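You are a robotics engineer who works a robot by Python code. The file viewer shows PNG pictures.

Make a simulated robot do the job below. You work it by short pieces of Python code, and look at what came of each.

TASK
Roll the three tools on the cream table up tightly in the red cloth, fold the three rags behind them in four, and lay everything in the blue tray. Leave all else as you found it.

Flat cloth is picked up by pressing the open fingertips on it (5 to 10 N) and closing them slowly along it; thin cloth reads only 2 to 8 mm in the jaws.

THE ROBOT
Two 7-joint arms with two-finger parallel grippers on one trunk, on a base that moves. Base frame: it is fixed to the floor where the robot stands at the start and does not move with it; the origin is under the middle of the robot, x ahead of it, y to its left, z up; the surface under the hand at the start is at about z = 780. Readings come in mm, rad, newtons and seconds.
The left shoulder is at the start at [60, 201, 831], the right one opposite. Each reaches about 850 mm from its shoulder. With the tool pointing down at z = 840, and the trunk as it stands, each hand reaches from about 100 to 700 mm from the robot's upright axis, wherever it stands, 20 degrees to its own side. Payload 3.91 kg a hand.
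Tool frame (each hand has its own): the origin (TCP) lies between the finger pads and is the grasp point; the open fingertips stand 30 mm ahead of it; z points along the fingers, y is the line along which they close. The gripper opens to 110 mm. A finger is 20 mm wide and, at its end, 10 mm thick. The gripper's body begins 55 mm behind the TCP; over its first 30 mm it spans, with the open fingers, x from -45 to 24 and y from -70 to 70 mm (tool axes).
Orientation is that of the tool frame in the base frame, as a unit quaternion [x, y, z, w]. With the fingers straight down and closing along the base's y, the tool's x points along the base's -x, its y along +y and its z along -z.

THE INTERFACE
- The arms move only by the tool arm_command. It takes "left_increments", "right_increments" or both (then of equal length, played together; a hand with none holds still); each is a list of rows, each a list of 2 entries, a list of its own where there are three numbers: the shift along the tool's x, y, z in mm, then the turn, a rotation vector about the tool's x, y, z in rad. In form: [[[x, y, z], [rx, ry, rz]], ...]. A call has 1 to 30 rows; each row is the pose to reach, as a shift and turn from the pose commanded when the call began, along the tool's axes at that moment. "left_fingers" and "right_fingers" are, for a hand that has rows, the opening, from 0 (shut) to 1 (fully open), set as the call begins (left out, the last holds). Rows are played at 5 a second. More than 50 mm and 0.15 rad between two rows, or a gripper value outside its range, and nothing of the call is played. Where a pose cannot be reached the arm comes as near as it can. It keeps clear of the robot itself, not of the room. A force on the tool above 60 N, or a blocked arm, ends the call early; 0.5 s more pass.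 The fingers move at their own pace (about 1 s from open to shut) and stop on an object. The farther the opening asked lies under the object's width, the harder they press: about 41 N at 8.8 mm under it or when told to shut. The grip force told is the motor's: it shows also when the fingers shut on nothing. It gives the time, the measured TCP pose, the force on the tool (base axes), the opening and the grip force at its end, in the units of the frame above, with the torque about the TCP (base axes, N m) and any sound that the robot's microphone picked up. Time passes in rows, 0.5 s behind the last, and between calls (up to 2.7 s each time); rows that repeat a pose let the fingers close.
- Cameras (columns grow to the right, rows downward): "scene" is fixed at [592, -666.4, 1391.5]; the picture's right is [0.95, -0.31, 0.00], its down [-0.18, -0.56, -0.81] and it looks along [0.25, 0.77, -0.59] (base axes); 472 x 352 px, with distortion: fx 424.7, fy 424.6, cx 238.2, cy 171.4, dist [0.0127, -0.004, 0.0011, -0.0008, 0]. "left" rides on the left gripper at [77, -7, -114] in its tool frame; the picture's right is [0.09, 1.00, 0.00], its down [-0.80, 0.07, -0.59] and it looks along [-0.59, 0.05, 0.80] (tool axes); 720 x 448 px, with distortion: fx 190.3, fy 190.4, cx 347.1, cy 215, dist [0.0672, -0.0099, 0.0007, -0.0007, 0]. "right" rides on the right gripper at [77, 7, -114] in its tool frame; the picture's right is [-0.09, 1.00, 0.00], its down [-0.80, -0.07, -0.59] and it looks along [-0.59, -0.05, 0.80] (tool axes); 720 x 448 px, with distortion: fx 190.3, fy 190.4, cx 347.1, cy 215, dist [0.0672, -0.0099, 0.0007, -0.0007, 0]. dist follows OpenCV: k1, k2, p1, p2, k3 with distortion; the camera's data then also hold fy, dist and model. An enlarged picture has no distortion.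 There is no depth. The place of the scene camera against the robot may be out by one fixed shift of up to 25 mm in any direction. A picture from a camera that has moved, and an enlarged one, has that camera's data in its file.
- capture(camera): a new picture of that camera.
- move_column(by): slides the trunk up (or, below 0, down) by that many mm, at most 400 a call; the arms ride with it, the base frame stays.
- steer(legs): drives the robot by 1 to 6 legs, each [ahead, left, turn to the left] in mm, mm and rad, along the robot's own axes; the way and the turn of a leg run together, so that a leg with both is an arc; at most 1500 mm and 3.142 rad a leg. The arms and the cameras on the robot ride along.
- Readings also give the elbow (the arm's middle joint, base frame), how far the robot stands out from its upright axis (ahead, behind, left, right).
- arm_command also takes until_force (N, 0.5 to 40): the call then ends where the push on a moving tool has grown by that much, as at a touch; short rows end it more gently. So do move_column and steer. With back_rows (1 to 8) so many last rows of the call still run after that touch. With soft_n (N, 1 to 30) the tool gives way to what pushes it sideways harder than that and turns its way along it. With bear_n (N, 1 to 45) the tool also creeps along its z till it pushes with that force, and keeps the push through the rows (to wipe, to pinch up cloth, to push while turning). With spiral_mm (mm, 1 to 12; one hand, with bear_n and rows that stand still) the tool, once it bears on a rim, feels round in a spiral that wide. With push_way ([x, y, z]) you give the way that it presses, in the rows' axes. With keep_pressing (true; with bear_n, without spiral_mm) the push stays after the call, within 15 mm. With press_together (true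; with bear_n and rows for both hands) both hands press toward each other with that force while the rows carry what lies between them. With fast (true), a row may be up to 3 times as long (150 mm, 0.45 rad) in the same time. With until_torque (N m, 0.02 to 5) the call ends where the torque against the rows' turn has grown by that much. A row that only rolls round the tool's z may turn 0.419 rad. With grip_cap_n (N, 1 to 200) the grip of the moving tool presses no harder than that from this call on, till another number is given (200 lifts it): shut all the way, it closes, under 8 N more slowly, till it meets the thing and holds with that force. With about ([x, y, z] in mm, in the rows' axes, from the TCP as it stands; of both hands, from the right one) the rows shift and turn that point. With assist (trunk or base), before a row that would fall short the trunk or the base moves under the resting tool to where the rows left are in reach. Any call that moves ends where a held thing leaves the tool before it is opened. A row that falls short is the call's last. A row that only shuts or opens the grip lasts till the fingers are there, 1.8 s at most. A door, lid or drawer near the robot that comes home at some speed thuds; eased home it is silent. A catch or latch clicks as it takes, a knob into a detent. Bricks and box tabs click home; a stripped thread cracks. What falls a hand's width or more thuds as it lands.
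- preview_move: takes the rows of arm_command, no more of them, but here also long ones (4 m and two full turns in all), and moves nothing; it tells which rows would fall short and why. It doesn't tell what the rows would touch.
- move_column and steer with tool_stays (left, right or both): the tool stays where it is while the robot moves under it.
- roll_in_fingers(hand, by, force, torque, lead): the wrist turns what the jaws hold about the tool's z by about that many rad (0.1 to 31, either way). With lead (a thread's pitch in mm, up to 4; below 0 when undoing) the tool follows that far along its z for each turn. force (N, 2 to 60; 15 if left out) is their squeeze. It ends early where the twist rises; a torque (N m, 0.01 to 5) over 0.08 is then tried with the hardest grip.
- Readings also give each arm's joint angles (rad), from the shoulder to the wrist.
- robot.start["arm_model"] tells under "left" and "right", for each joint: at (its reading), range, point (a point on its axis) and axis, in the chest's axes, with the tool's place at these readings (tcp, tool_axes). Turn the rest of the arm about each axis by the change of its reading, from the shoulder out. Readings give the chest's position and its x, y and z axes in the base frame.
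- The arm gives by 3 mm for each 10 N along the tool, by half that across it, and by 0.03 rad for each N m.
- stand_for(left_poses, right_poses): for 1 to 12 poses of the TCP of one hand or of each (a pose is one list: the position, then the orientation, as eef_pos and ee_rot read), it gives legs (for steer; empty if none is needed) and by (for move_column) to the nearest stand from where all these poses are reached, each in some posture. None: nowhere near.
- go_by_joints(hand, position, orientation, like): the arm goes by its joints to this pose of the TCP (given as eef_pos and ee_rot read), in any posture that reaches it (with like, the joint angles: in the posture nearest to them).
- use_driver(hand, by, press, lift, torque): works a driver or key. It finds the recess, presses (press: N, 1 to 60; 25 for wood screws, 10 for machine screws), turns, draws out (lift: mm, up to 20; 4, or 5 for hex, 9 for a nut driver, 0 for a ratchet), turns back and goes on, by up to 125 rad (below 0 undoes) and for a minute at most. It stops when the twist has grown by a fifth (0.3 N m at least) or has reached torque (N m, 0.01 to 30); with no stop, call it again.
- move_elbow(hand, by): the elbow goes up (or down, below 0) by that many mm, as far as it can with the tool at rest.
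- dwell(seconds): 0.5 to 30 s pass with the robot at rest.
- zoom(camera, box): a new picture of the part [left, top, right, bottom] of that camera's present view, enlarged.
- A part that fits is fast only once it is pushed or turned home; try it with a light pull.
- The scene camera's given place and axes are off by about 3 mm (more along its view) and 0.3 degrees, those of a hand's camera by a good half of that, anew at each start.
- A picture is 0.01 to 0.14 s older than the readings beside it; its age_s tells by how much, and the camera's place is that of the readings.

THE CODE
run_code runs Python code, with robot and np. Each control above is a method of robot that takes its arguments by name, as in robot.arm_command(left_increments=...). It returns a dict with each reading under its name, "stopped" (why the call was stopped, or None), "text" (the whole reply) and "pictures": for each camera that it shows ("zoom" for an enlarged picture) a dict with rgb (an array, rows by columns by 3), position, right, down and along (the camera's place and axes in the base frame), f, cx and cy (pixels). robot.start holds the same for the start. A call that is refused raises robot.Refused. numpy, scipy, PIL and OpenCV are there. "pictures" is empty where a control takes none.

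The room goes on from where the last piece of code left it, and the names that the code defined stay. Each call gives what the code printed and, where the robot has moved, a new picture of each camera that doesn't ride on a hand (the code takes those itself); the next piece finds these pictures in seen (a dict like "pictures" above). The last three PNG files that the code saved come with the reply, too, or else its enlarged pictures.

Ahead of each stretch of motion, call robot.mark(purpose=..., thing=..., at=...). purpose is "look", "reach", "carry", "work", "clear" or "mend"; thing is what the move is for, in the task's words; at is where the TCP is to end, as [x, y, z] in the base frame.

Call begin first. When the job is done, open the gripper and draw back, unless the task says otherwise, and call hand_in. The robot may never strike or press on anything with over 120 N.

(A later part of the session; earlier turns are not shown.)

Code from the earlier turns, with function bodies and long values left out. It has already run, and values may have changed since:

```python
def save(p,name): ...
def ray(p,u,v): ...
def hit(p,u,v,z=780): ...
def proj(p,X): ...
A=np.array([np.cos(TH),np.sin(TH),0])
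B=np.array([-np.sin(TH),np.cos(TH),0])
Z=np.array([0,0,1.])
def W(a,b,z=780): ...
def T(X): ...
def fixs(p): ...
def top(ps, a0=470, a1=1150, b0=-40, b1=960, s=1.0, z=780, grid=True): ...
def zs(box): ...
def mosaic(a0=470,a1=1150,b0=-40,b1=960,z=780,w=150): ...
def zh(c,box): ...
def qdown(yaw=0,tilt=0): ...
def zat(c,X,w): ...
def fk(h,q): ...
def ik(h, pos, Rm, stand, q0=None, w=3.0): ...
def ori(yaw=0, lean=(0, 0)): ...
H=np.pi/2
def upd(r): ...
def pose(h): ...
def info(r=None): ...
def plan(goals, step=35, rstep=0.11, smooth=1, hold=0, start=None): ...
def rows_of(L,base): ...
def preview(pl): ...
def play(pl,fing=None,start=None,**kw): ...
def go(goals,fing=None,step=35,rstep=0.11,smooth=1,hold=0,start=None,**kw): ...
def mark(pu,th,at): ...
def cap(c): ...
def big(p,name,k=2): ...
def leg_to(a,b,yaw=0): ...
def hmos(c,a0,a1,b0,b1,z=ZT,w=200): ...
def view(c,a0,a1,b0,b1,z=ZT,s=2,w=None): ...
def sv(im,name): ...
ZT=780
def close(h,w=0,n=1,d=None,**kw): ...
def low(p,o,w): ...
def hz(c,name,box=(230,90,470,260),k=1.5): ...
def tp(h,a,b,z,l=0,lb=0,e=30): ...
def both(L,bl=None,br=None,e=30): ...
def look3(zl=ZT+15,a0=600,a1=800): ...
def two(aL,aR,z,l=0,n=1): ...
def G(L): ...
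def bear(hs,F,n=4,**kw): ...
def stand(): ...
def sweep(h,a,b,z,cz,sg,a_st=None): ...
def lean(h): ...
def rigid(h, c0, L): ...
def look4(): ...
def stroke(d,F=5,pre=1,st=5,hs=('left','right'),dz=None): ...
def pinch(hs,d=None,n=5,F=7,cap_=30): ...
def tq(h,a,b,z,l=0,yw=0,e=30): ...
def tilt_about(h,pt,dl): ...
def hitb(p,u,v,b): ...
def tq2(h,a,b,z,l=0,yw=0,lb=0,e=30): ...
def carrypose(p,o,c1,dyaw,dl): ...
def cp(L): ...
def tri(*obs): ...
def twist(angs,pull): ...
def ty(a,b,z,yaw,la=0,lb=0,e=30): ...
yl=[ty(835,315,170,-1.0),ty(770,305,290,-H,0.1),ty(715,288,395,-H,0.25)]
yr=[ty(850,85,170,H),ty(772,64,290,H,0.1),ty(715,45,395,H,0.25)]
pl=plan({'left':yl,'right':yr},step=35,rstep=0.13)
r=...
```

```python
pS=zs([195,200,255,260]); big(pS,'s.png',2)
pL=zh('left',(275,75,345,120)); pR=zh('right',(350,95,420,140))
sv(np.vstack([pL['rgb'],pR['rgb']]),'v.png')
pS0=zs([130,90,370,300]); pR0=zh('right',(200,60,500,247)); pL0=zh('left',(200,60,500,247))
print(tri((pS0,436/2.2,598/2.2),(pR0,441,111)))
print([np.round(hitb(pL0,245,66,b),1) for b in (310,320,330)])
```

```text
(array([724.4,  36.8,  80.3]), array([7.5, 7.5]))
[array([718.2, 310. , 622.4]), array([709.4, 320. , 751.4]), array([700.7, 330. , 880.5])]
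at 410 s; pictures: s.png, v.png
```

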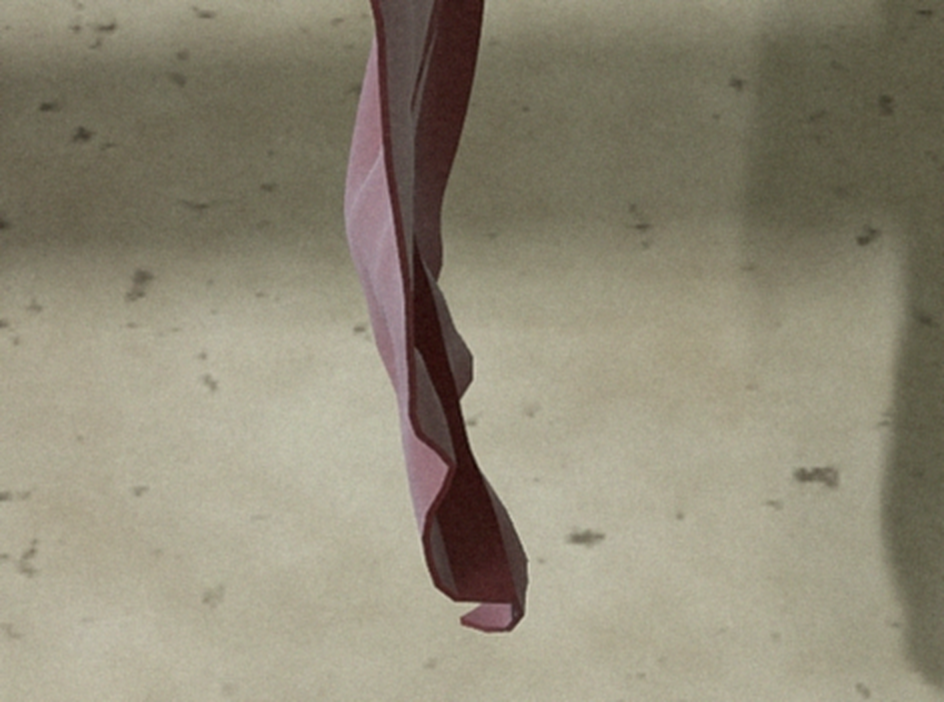

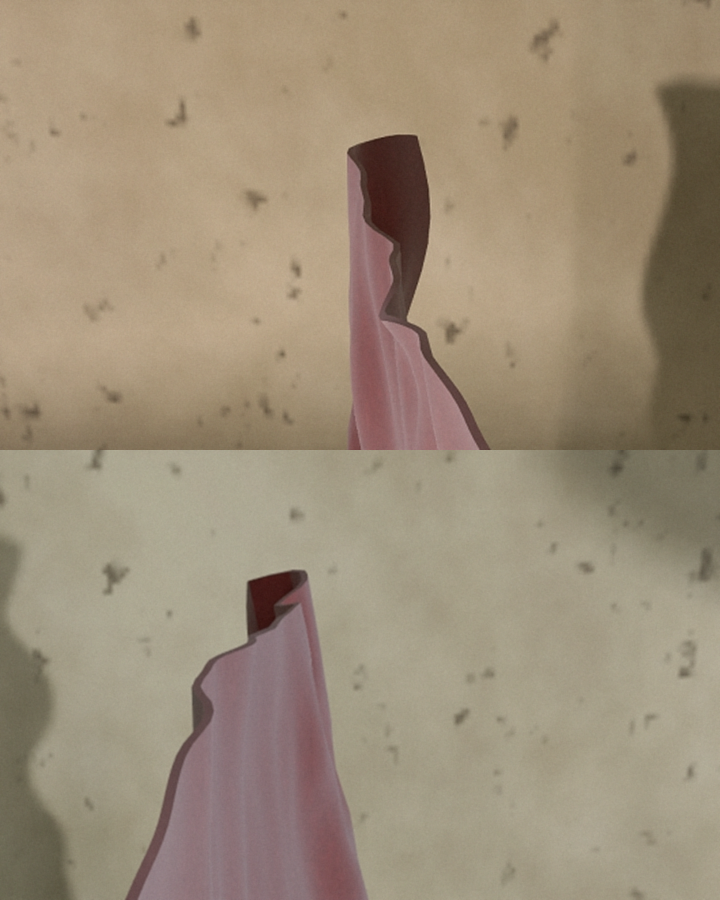

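```python
path=[(820,360,0.25),(872,335,0.25,5),(868,300,0.25),(790,235,0.27),(705,160,0.3),(620,85,0.33),(562,25,0.36),(550,10,0.38)]
yl=[tq('left',q[0],280,q[1],q[2])+tuple(q[3:]) for q in path]
yr=[tq('right',q[0],36,q[1],q[2])+tuple(q[3:]) for q in path]
pl=plan({'left':yl,'right':yr},step=26); print(len(pl['left']))
n=len(pl['left']); r=preview({h:pl[h][::2]+[pl[h][-1]] for h in pl}); print(r['text'][:600])
```

```text
33
preview: right hand would fall short: row 16, 17, 18 (row 16: joint 4 at its end (1 is at the shoulder); short by 40.0 mm and 0.017 rad; the last pose is in reach with the trunk moved by -150.0 mm; with assist the robot looks for a place from which the rows are in reach)
right hand would fall short: row 16, 17, 18 (row 16: joint 4 at its end (1 is at the shoulder); short by 40.0 mm and 0.017 rad; the last pose is in reach with the trunk moved by -150.0 mm; with assist the robot looks for a place from which the rows are in reach)
at 410 s; pictures: scene
```

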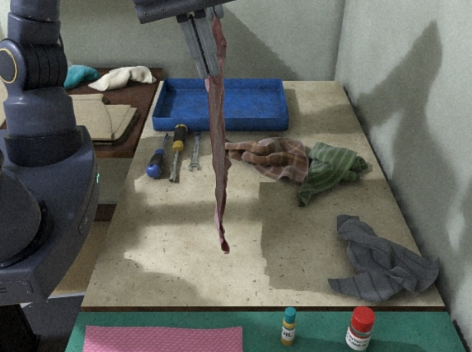

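```python
for lend,aend in ((0.15,552),(0.05,552),(-0.05,552),(0.15,562)):
    path=[(820,360,0.25),(875,335,0.25,5),(871,300,0.25),(793,235,0.22),(708,160,0.18),(622,85,(0.18+lend)/2),(aend+12,25,lend),(aend,10,lend)]
    yl=[tq('left',q[0],280,q[1],q[2])+tuple(q[3:]) for q in path]
    yr=[tq('right',q[0],36,q[1],q[2])+tuple(q[3:]) for q in path]
    pl=plan({'left':yl,'right':yr},step=26)
    r=preview({h:pl[h][::2]+[pl[h][-1]] for h in pl}); print(lend,aend,len(pl['left']),r['text'][:200].split('\n')[0])
```

```text
preview: every row is in reach
0.15 552 33 every row is in reach
preview: every row is in reach
0.05 552 33 every row is in reach
preview: every row is in reach
-0.05 552 33 every row is in reach
preview: every row is in reach
0.15 562 32 every row is in reach
at 410 s; pictures: scene
```

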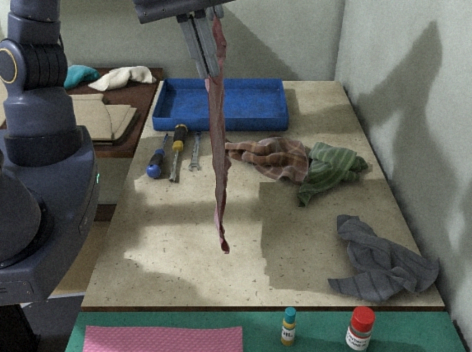

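```python
lend,aend=0.15,553
path=[(820,360,0.25),(875,335,0.25,5),(871,300,0.25),(793,235,0.22),(708,160,0.18),(622,85,(0.18+lend)/2),(aend+12,25,lend),(aend,10,lend)]
yl=[tq('left',q[0],280,q[1],q[2])+tuple(q[3:]) for q in path]
yr=[tq('right',q[0],36,q[1],q[2])+tuple(q[3:]) for q in path]
pl=plan({'left':yl,'right':yr},step=30); print(len(pl['left']))
mark('mend','red cloth',yl[-1][0])
r=play(pl); info()
sv(view('scene',500,940,-10,380,z=ZT+2,s=2.2),'s.png')
sv(np.vstack([zh('left',(200,60,560,284))['rgb'],zh('right',(150,60,510,284))['rgb']]),'v.png')
```

```text
29
["left joints allow a turn about the tool's z of: [3.316, -5.236]", "right joints allow a turn about the tool's z of: [2.618, -4.363]", 'stops so far: 1']
t=415.9 stop=None
 left: [549.3 280.  819.8] z[ 0.15  0.01 -0.99] x[-0.  1.  0.] F[0. 0. 0.] w=2.3 g=25.0 q=[-0.95  0.81 -0.36  2.37 -0.82  0.13 -0.22]
 right: [550.5  35.2 818.7] z[ 0.16 -0.   -0.99] x[-0. -1.  0.] F[ 0.5 -0.  -0.3] w=2.1 g=26.0 q=[ 0.12  0.53  0.14  2.64 -1.97  0.48  0.5 ]
at 416 s; pictures: scene, s.png, v.png
```

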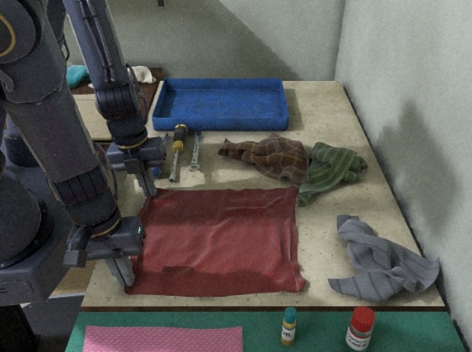

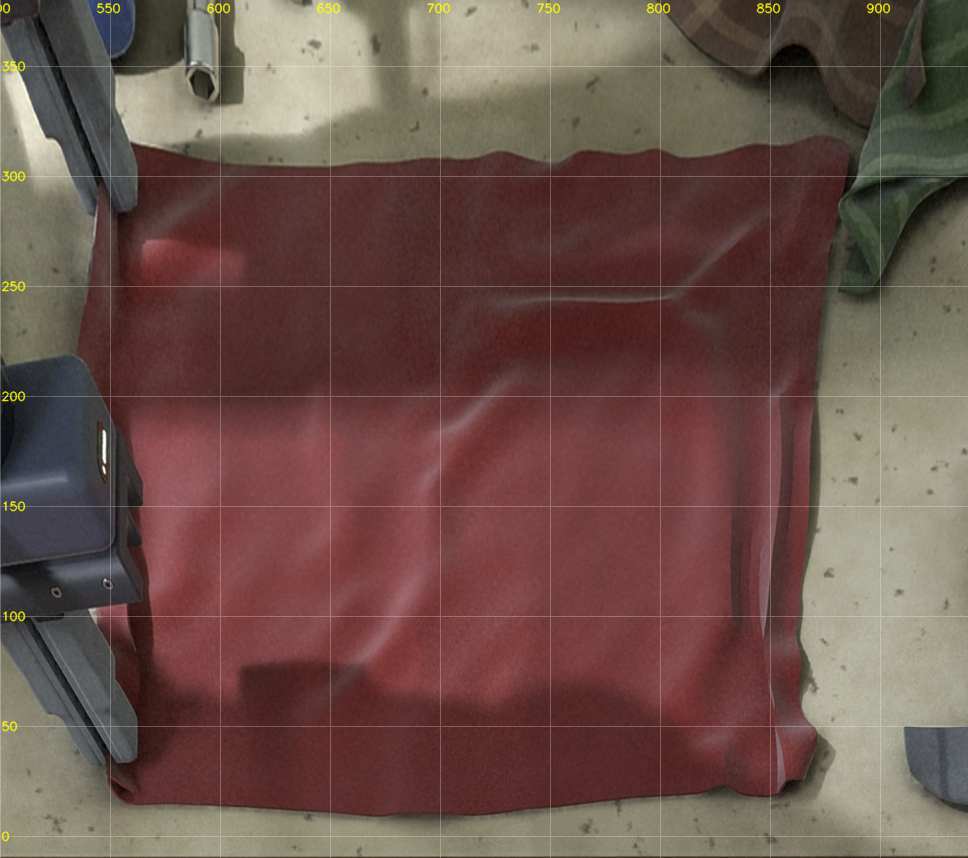

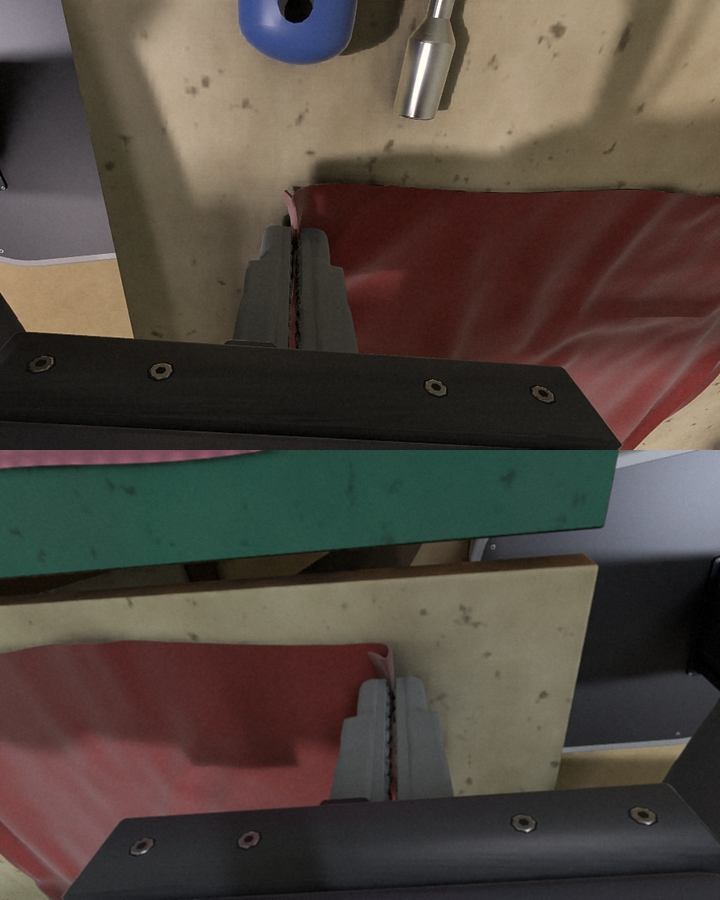

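```python
sv(view('scene',500,700,320,590,z=ZT+10,s=3),'full.png')
pl_=pose('left'); pr_=pose('right')
yl=[(pl_[0],pl_[1],2),tq('left',553,282,50,0.1),tq2('left',600,400,85,0,0,-0.05),tq2('left',638,485,50,0,0,-0.1)]
yr=[(pr_[0],pr_[1],2),tq('right',556,38,50,0.08),tq2('right',565,190,90,0,0,0.15),tq2('right',552,345,75,0,0,0.22)]
pl=plan({'left':yl,'right':yr},step=35); r=preview(pl); print(r['text'][:500],len(pl['left']))
if 'every row' in r['text']:
    mark('reach','the three tools',yl[-1][0])
    r=play(pl,fing={'left':26,'right':30}); info()
    sv(view('scene',500,940,-10,380,z=ZT+2,s=2.2),'s.png')
    sv(np.vstack([view('left',570,690,430,570,z=ZT+6,s=5),view('right',500,620,320,460,z=ZT+17,s=5)]),'v.png')
```

```text
preview: every row is in reach
every row is in reach 16
["left joints allow a turn about the tool's z of: [2.094, -5.76]", "right joints allow a turn about the tool's z of: [4.538, -3.316]", 'stops so far: 1']
t=420.7 stop=None
 left: [638.4 487.7 859.1] z[ 0.   -0.1  -0.99] x[ 0.    0.99 -0.1 ] F[-0.2 -0.3 -0.1] w=26.5 g=0.0 q=[ 0.16  0.49  0.02  2.03 -0.44  0.64 -1.48]
 right: [552.2 339.3 883.9] z[-0.01  0.22 -0.98] x[ 0.   -0.98 -0.22] F[ 0.  -0.1  0.1] w=30.0 g=0.1 q=[-0.53  0.81  0.39  2.01 -0.76  0.58  0.05]
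at 421 s; pictures: scene, full.png, s.png, v.png
```

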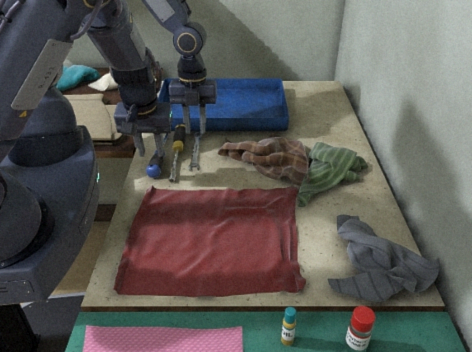

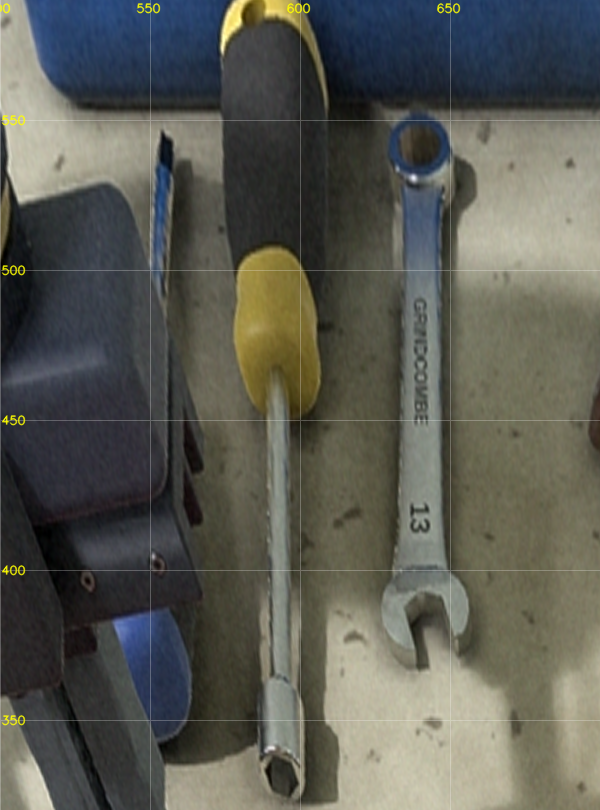

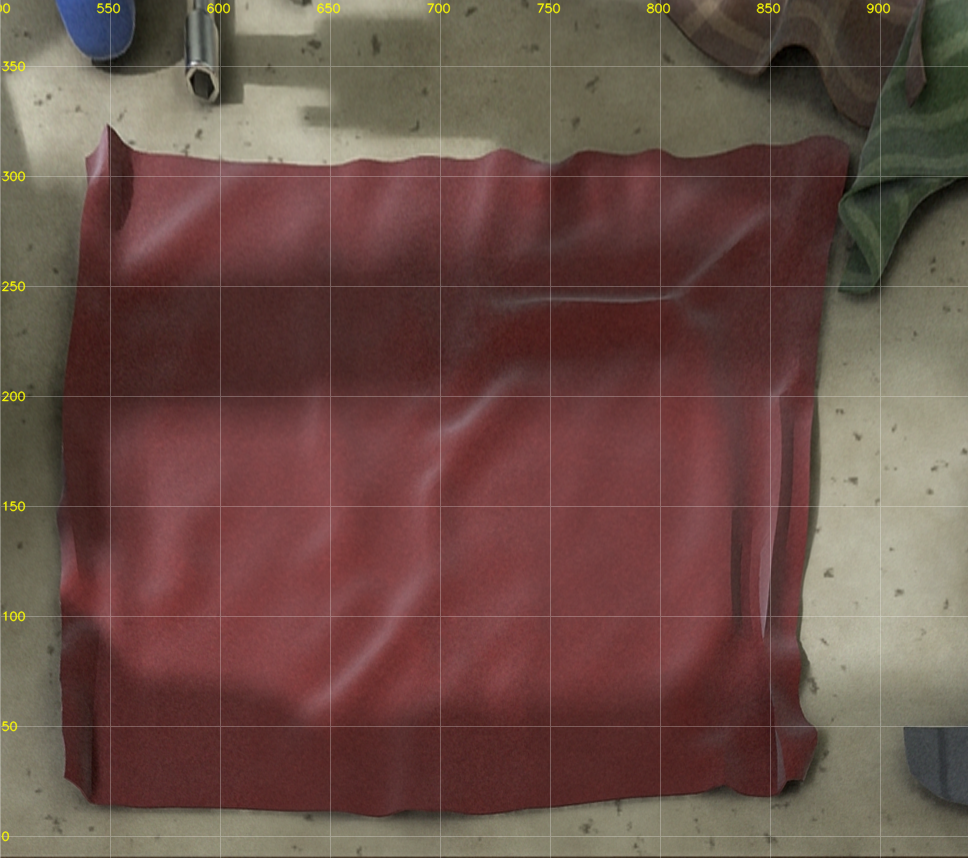

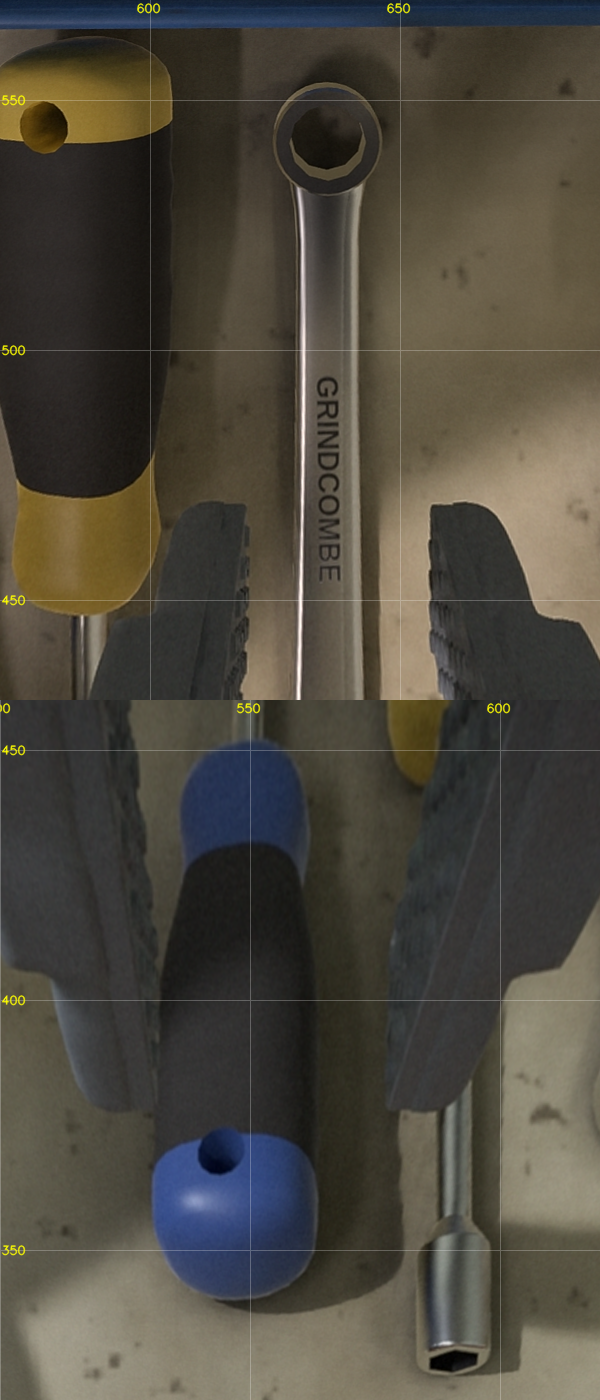

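```python
yl=[tq2('left',636.5,490,25,0,0,-0.07),tq2('left',636.5,490,2.3,0,0,-0.07)]
yr=[tq2('right',548,385,48,0,-0.025,0.2),tq2('right',548,395,8.5,0,-0.025,0.2)]
pl=plan({'left':yl,'right':yr},step=16); r=preview(pl); print(r['text'][:300],len(pl['left']))
if 'every row' in r['text']:
    mark('reach','the three tools',yl[-1][0])
    play(pl,fing={'left':20,'right':44}); close(['left','right'],0,2,grip_cap_n=35); info()
    yl=[tq2('left',637,485,50,0,0,-0.07),tq2('left',650,370,65,0,0.015,-0.07),tq2('left',661.7,245,35,0,0.028,-0.07),tq2('left',661.7,228,9,0,0.028,-0.07)]
    yr=[tq2('right',550,385,55,0,-0.025,0.2),tq2('right',570,240,70,0,0,0.2),tq2('right',590,110,65,0,0.03,0.2),tq2('right',600,70,60,0,0.033,0.2)]
    pl=plan({'left':yl,'right':yr},step=32); r=preview(pl); print(r['text'][:300],len(pl['left']))
    if 'every row' in r['text']:
        mark('carry','wrench',yl[-1][0])
        play(pl); info()
        sv(np.vstack([view('left',600,740,190,320,z=ZT+10,s=4),view('right',540,680,-10,140,z=ZT+68,s=4)]),'v.png')
        big(zs([100,160,320,310]),'s.png',2.2)
```

```text
preview: every row is in reach
every row is in reach 8
["left joints allow a turn about the tool's z of: [2.094, -5.585]", "right joints allow a turn about the tool's z of: [4.363, -3.491]", 'stops so far: 1']
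t=424.6 stop=None
 left: [636.2 492.1 811.8] z[-0.   -0.07 -1.  ] x[ 0.    1.   -0.07] F[-0.1 -0.7  1.5] w=12.2 g=29.0 q=[ 0.14  0.62 -0.05  2.04 -0.52  0.5  -1.41]
 right: [548.5 388.7 818.3] z[ 0.01  0.2  -0.98] x[-0.02 -0.98 -0.2 ] F[ 0.8 -0.1  2.4] w=32.8 g=32.7 q=[-0.69  1.05  0.26  1.87 -0.84  0.48  0.19]
preview: every row is in reach
every row is in reach 16
["left joints allow a turn about the tool's z of: [2.793, -5.061]", "right joints allow a turn about the tool's z of: [5.585, -2.618]", 'stops so far: 1']
t=429.0 stop=None
 left: [661.6 230.2 818. ] z[ 0.   -0.06 -1.  ] x[-0.03  1.   -0.06] F[-0.  -0.2 -0.7] w=12.2 g=29.4 q=[-0.53  0.92 -0.01  1.87 -0.46  0.55 -0.73]
 right: [599.5  63.7 868.9] z[-0.    0.2  -0.98] x[ 0.03 -0.98 -0.2 ] F[ 0.1  0.1 -0.7] w=32.8 g=33.0 q=[ 0.4   0.38  0.43  2.38 -0.68  0.49 -0.86]
at 429 s; pictures: scene, v.png, s.png
```

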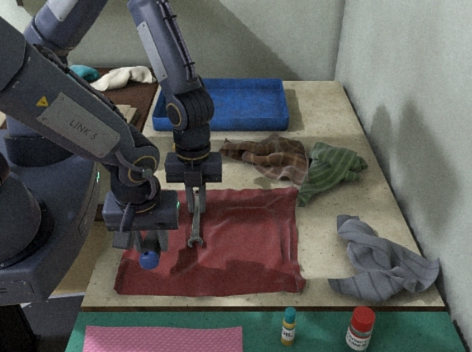

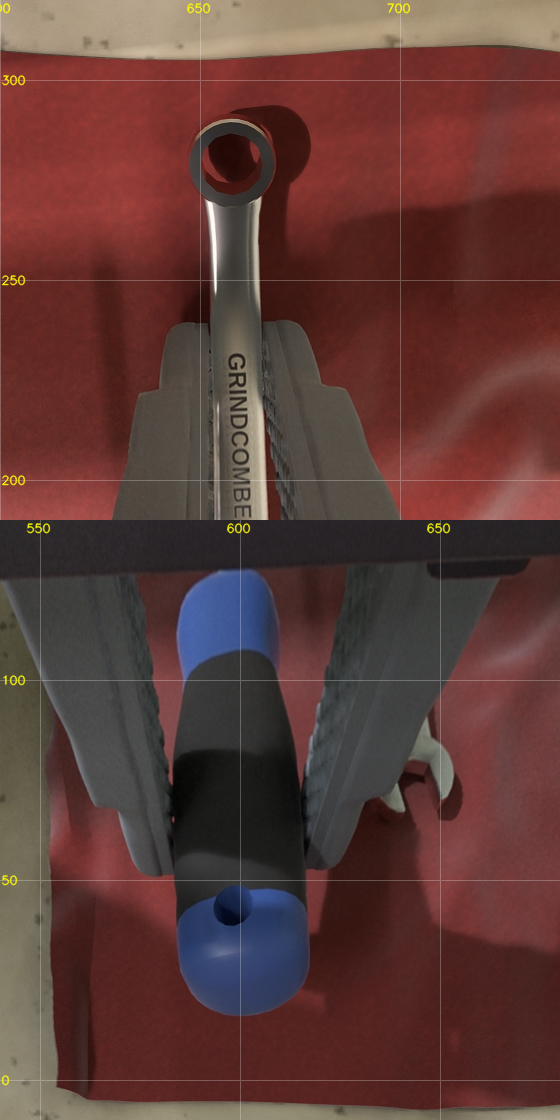

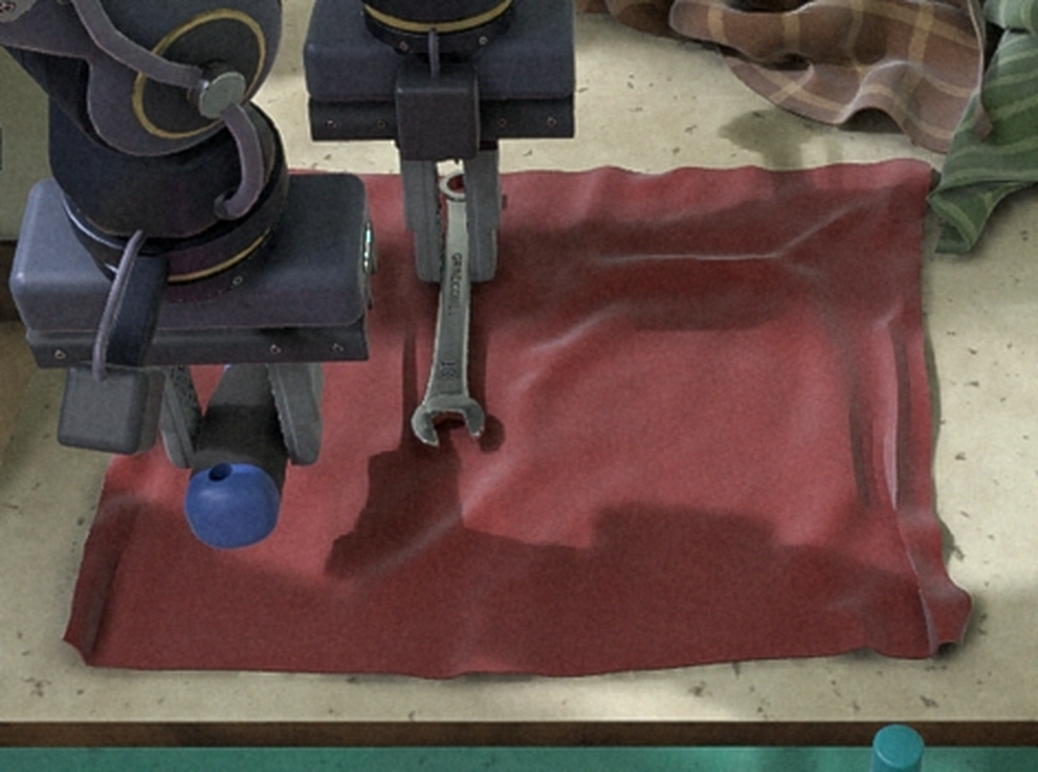

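```python
go({'left':[tq2('left',662.5,228,4.2,0,0.028,-0.07)]},step=3,smooth=0)
pl_=pose('left'); pr_=pose('right')
yl=[(pl_[0],pl_[1],2),(pl_[0]+35*Z,pl_[1]),tq2('left',635,360,75,0,0,-0.05),tq2('left',596,490,70,0,0,-0.05),tq2('left',592,500,42,0,0,-0.05)]
yr=[(pr_[0],pr_[1],2),(pr_[0],pr_[1]),tq2('right',625,76,55,0,0.033,0.2),tq2('right',665,83,32,0,0.033,0.2),tq2('right',667,84,19,0,0.033,0.2)]
pl=plan({'left':yl,'right':yr},step=35); r=preview(pl); print(r['text'][:300],len(pl['left']))
if 'every row' in r['text']:
    mark('carry','blue screwdriver',yr[-1][0])
    play(pl,fing={'left':24}); info()
    sv(np.vstack([view('left',540,660,440,580,z=ZT+17,s=4),view('right',610,730,10,150,z=ZT+26,s=4)]),'v.png')
    sv(view('scene',600,760,0,320,z=ZT+8,s=3),'s.png')
```

```text
["left joints allow a turn about the tool's z of: [2.793, -5.061]", 'stops so far: 1']
preview: every row is in reach
every row is in reach 14
["left joints allow a turn about the tool's z of: [1.92, -5.934]", "right joints allow a turn about the tool's z of: [5.585, -2.618]", 'stops so far: 1']
t=434.0 stop=None
 left: [592.7 501.  852.6] z[ 0.   -0.05 -1.  ] x[ 0.    1.   -0.05] F[ 0.1 -0.1  0.2] w=24.1 g=0.0 q=[ 0.13  0.43 -0.08  2.18 -0.53  0.54 -1.43]
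 right: [666.9  77.4 829. ] z[-0.01  0.2  -0.98] x[ 0.03 -0.98 -0.2 ] F[ 0.2  0.2 -0.6] w=32.8 g=32.7 q=[ 0.32  0.62  0.34  2.15 -0.77  0.51 -0.83]
at 434 s; pictures: scene, v.png, s.png
```

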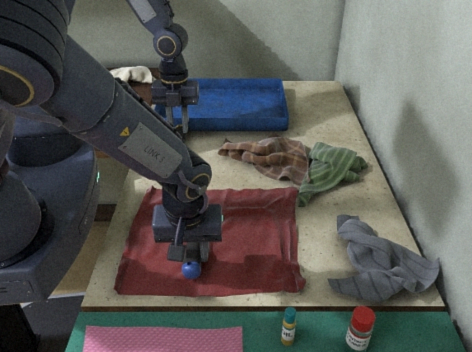

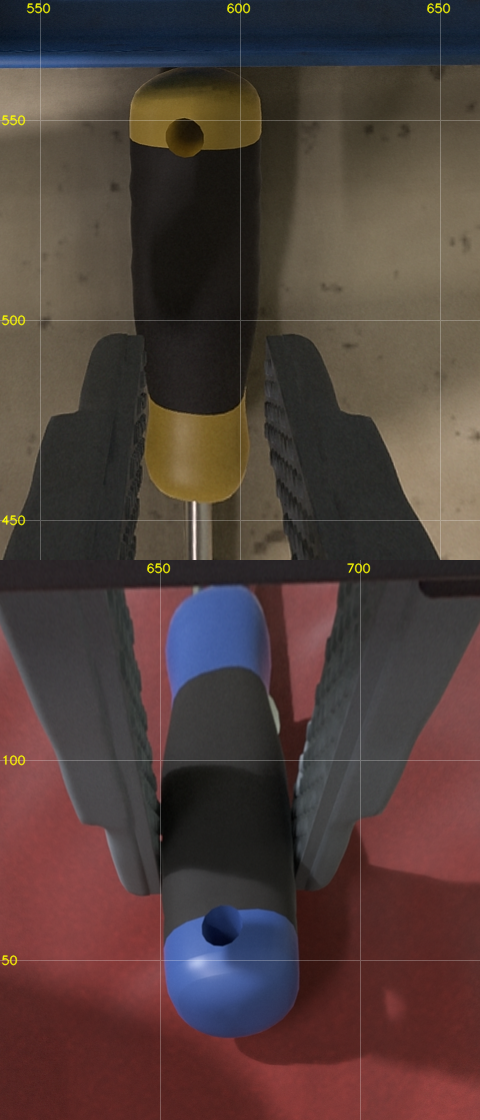

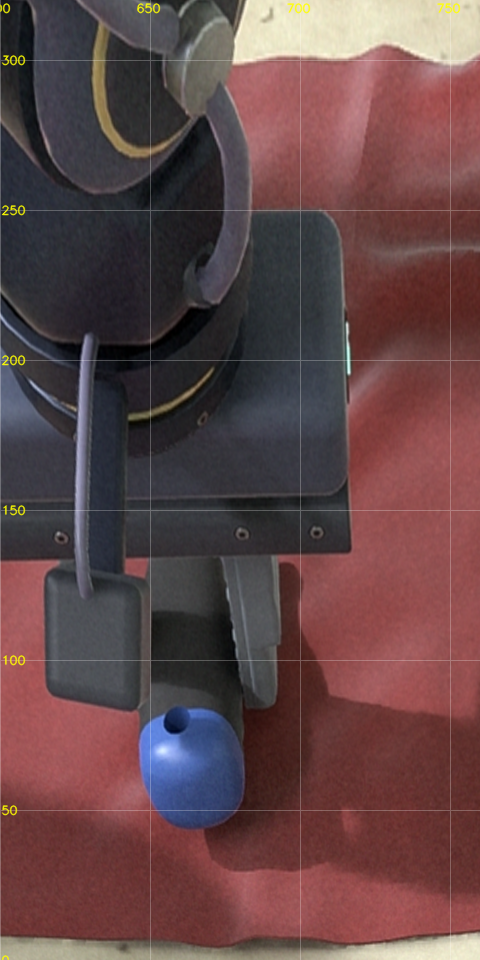

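```python
go({'right':[tq2('right',667,84,10.5,0,0.033,0.2)]},step=3,smooth=0,until_force=3); info()
pr_=pose('right'); pl_=pose('left')
yl=[(pl_[0],pl_[1],2),tq2('left',590.5,522,38,0,0,-0.03),tq2('left',590.5,524,9,0,0,-0.03)]
yr=[(pr_[0],pr_[1],2),(pr_[0]+32*Z,pr_[1]),tq2('right',640,45,95,0,0,0.12)]
mark('reach','yellow nut driver',yl[-1][0])
go({'left':yl,'right':yr},step=20,fing={'left':44,'right':42}); close('left',0,2,grip_cap_n=35); info()
yl=[tq2('left',592,515,55,0,0,-0.03),tq2('left',640,400,70,0,0.01,-0.03),tq2('left',688,275,55,0,0.033,-0.03),tq2('left',690,255,38,0,0.033,-0.03)]
pl=plan({'left':yl},step=32); r=preview(pl); print(r['text'][:300],len(pl['left']))
if 'every row' in r['text']:
    mark('carry','yellow nut driver',yl[-1][0])
    play(pl); info()
    sv(np.vstack([view('left',620,740,190,320,z=ZT+8,s=4),view('right',620,740,10,190,z=ZT+17,s=4)]),'v.png')
    big(zs([130,160,330,310]),'s.png',2.2)
```

```text
STOPPED stopped in row 4 (right hand): the force on the tool changed by as much as was asked; the commanded pose now lies on the row's line, as far along as the tool got
["right joints allow a turn about the tool's z of: [5.585, -2.618]", 'stops so far: 1', "stopped in row 4 (right hand): the force on the tool changed by as much as was asked; the commanded pose now lies on the row's line, as far along as the tool got"]
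t=435.3 stop=stopped in row 4 (right hand): the force on the tool changed by as much as was asked; the commanded pose now lies on the row's line, as far along as the tool got
 left: [592.8 501.1 852.6] z[ 0.   -0.05 -1.  ] x[ 0.    1.   -0.05] F[-0.4 -0.  -0.1] w=24.1 g=0.1 q=[ 0.13  0.43 -0.08  2.18 -0.53  0.54 -1.43]
 right: [667.5  77.7 824.7] z[-0.01  0.2  -0.98] x[ 0.03 -0.98 -0.2 ] F[ 0.1 -0.3 -0.6] w=32.8 g=32.2 q=[ 0.32  0.63  0.33  2.14 -0.78  0.49 -0.82]
["left joints allow a turn about the tool's z of: [1.92, -6.109]", "right joints allow a turn about the tool's z of: [5.585, -2.618]", 'stops so far: 1']
t=439.3 stop=None
 left: [589.9 525.4 818.9] z[ 0.   -0.03 -1.  ] x[ 0.    1.   -0.03] F[ 0.  -0.1  0. ] w=33.2 g=31.5 q=[ 0.18  0.52 -0.13  2.17 -0.6   0.44 -1.45]
 right: [639.5  41.7 904.5] z[-0.    0.12 -0.99] x[ 0.   -0.99 -0.12] F[-0.2 -0.5 -0.2] w=41.8 g=0.1 q=[ 0.4   0.32  0.46  2.22 -0.59  0.72 -0.96]
preview: every row is in reach
every row is in reach 14
["left joints allow a turn about the tool's z of: [2.618, -5.061]", 'stops so far: 1']
t=442.9 stop=None
 left: [691.1 255.5 848.1] z[-0.   -0.03 -1.  ] x[-0.03  1.   -0.03] F[ 0.2 -0.2 -1.1] w=33.2 g=32.0 q=[-0.45  0.86  0.03  1.78 -0.48  0.71 -0.79]
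 right: [639.7  41.  904.4] z[-0.    0.12 -0.99] x[ 0.   -0.99 -0.12] F[-0.1 -0.3 -0.1] w=41.8 g=0.1 q=[ 0.4   0.32  0.46  2.22 -0.59  0.72 -0.96]
at 443 s; pictures: scene, v.png, s.png
```

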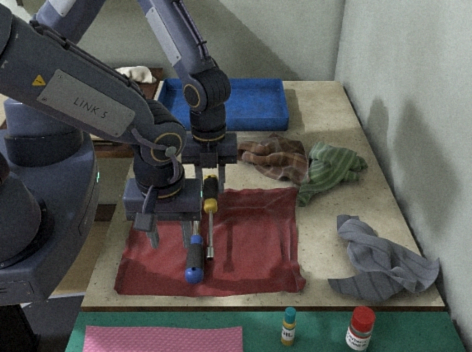

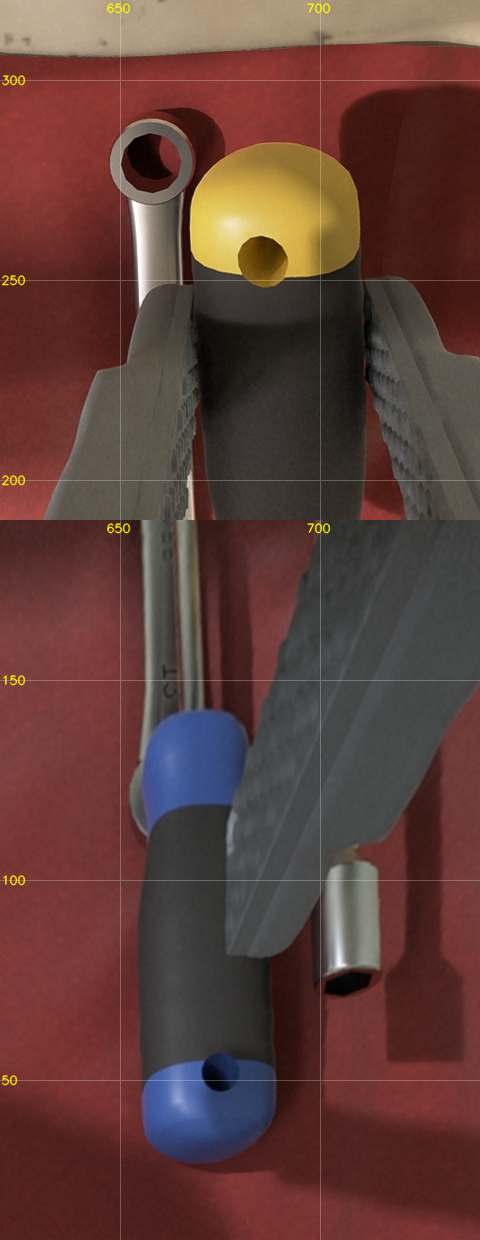

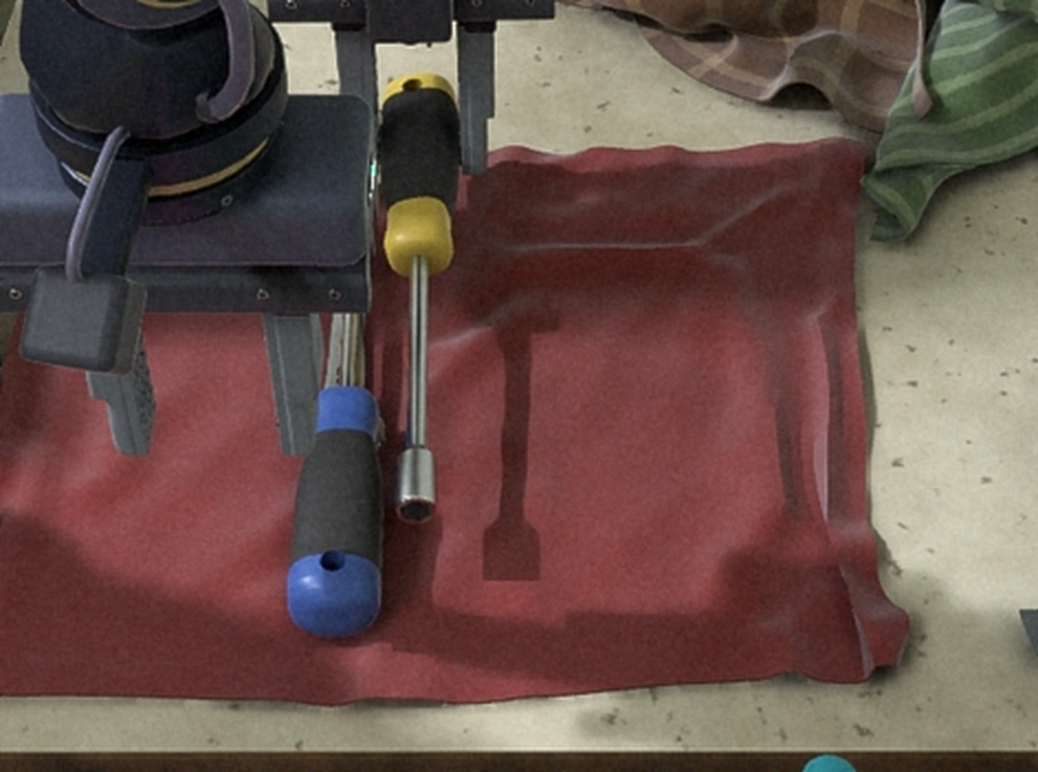

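```python
go({'left':[tq2('left',688,257,18,0,0.04,-0.03)]},step=10)
go({'left':[tq2('left',687,257,10,0,0.04,-0.03)]},step=3,smooth=0,until_force=3); info()
pl_=pose('left'); pr_=pose('right')
yl=[(pl_[0],pl_[1],2),(pl_[0]+34*Z,pl_[1]),tq2('left',620,250,70,0,0,-0.03),tq2('left',560,238,50,0,0,0)]
yr=[(pr_[0],pr_[1],2),(pr_[0],pr_[1]),tq2('right',595,65,75,0,0,0.05),tq2('right',560,82,50,0,0,0)]
pl=plan({'left':yl,'right':yr},step=30); r=preview(pl); print(r['text'][:300],len(pl['left']))
if 'every row' in r['text']:
    mark('reach','red cloth',yl[-1][0])
    play(pl,fing={'left':39,'right':27}); info()
    sv(np.vstack([view('left',500,740,190,330,z=ZT+3,s=4),view('right',500,740,0,140,z=ZT+3,s=4)]),'v.png')
    big(zs([100,160,330,310]),'s.png',2.2)
```

```text
["left joints allow a turn about the tool's z of: [2.618, -5.061]", 'stops so far: 1']
["left joints allow a turn about the tool's z of: [2.618, -5.061]", 'stops so far: 1']
t=445.2 stop=None
 left: [686.9 257.5 819.5] z[ 0.   -0.03 -1.  ] x[-0.04  1.   -0.03] F[ 0.   0.  -0.2] w=33.2 g=31.9 q=[-0.45  0.92  0.    1.81 -0.51  0.62 -0.76]
 right: [639.7  40.9 904.4] z[-0.    0.12 -0.99] x[ 0.   -0.99 -0.12] F[-0.2 -0.5 -0.2] w=41.8 g=0.0 q=[ 0.4   0.32  0.46  2.22 -0.59  0.72 -0.96]
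preview: every row is in reach
every row is in reach 12
["left joints allow a turn about the tool's z of: [2.967, -4.887]", "right joints allow a turn about the tool's z of: [5.411, -2.967]", 'stops so far: 1']
t=448.6 stop=None
 left: [559.6 238.6 860.2] z[ 0.01  0.   -1.  ] x[0.01 1.   0.  ] F[ 0.2  0.3 -0.2] w=39.1 g=0.2 q=[-0.73  0.7  -0.02  2.18 -0.51  0.55 -0.51]
 right: [559.7  82.3 860.2] z[ 0. -0. -1.] x[ 0. -1.  0.] F[-0.2 -0.4 -0.4] w=26.7 g=0.1 q=[ 0.03  0.44  0.32  2.47 -0.98  0.59 -0.26]
at 449 s; pictures: scene, v.png, s.png
```

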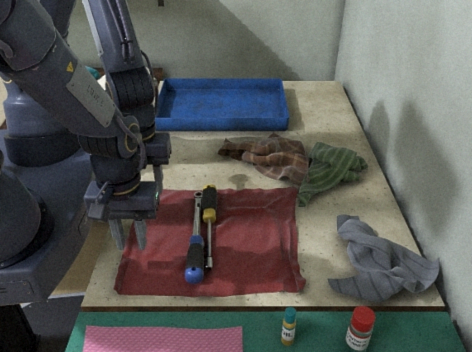

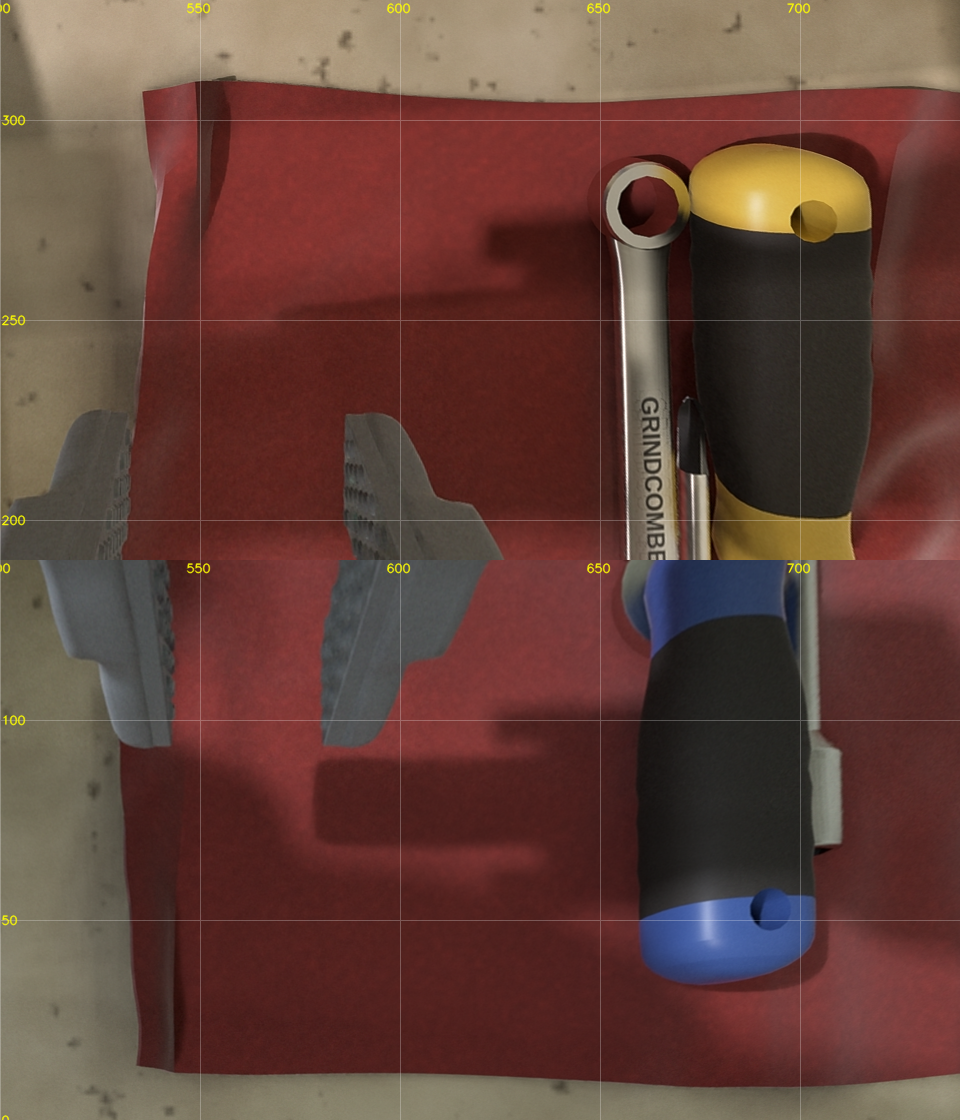

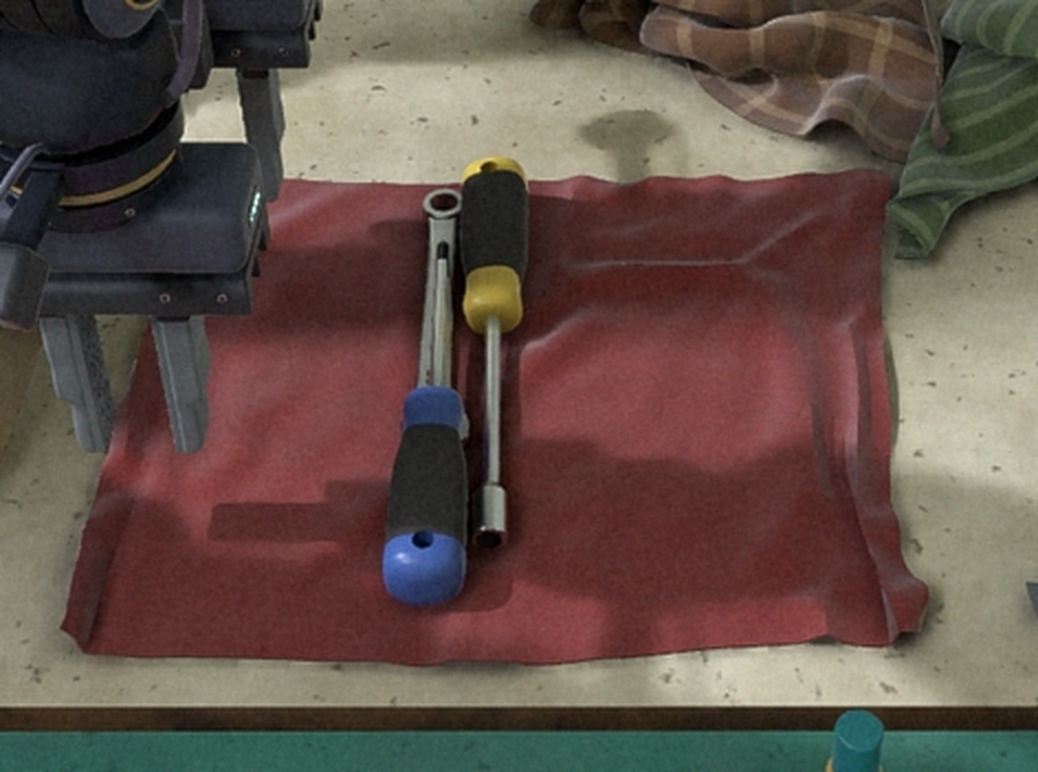

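```python
yl=[tq2('left',556,245,22,0,0,0),tq2('left',556,245,3.5,0,0,0)]
yr=[tq2('right',552.5,75,22,0,0,0),tq2('right',552.5,75,3.5,0,0,0)]
pl=plan({'left':yl,'right':yr},step=16); r=preview(pl); print(r['text'][:300],len(pl['left']))
if 'every row' in r['text']:
    mark('reach','red cloth',yl[-1][0])
    play(pl,fing={'left':27,'right':30}); bear(['left','right'],6.5,n=4); 
    pinch(['left','right'],d={'left':11*A,'right':12*A}); info()
    sv(np.vstack([zh('left',(230,90,530,277))['rgb'],zh('right',(170,90,470,277))['rgb']]),'v.png')
    big(zs([100,160,330,310]),'s.png',2.2)
```

```text
preview: every row is in reach
every row is in reach 6
["left joints allow a turn about the tool's z of: [3.142, -5.061]", "right joints allow a turn about the tool's z of: [5.585, -3.142]", 'stops so far: 1']
t=453.2 stop=None
 left: [567.3 245.1 812.2] z[-0. -0. -1.] x[-0.  1. -0.] F[1.  0.4 5.2] w=2.1 g=24.0 q=[-0.71  0.86 -0.09  2.16 -0.57  0.4  -0.49]
 right: [565.3  75.1 811.5] z[-0.  0. -1.] x[ 0. -1. -0.] F[-0.5 -0.3  7.1] w=1.9 g=32.5 q=[-0.02  0.62  0.13  2.46 -1.33  0.44 -0.  ]
at 454 s; pictures: scene, v.png, s.png
```

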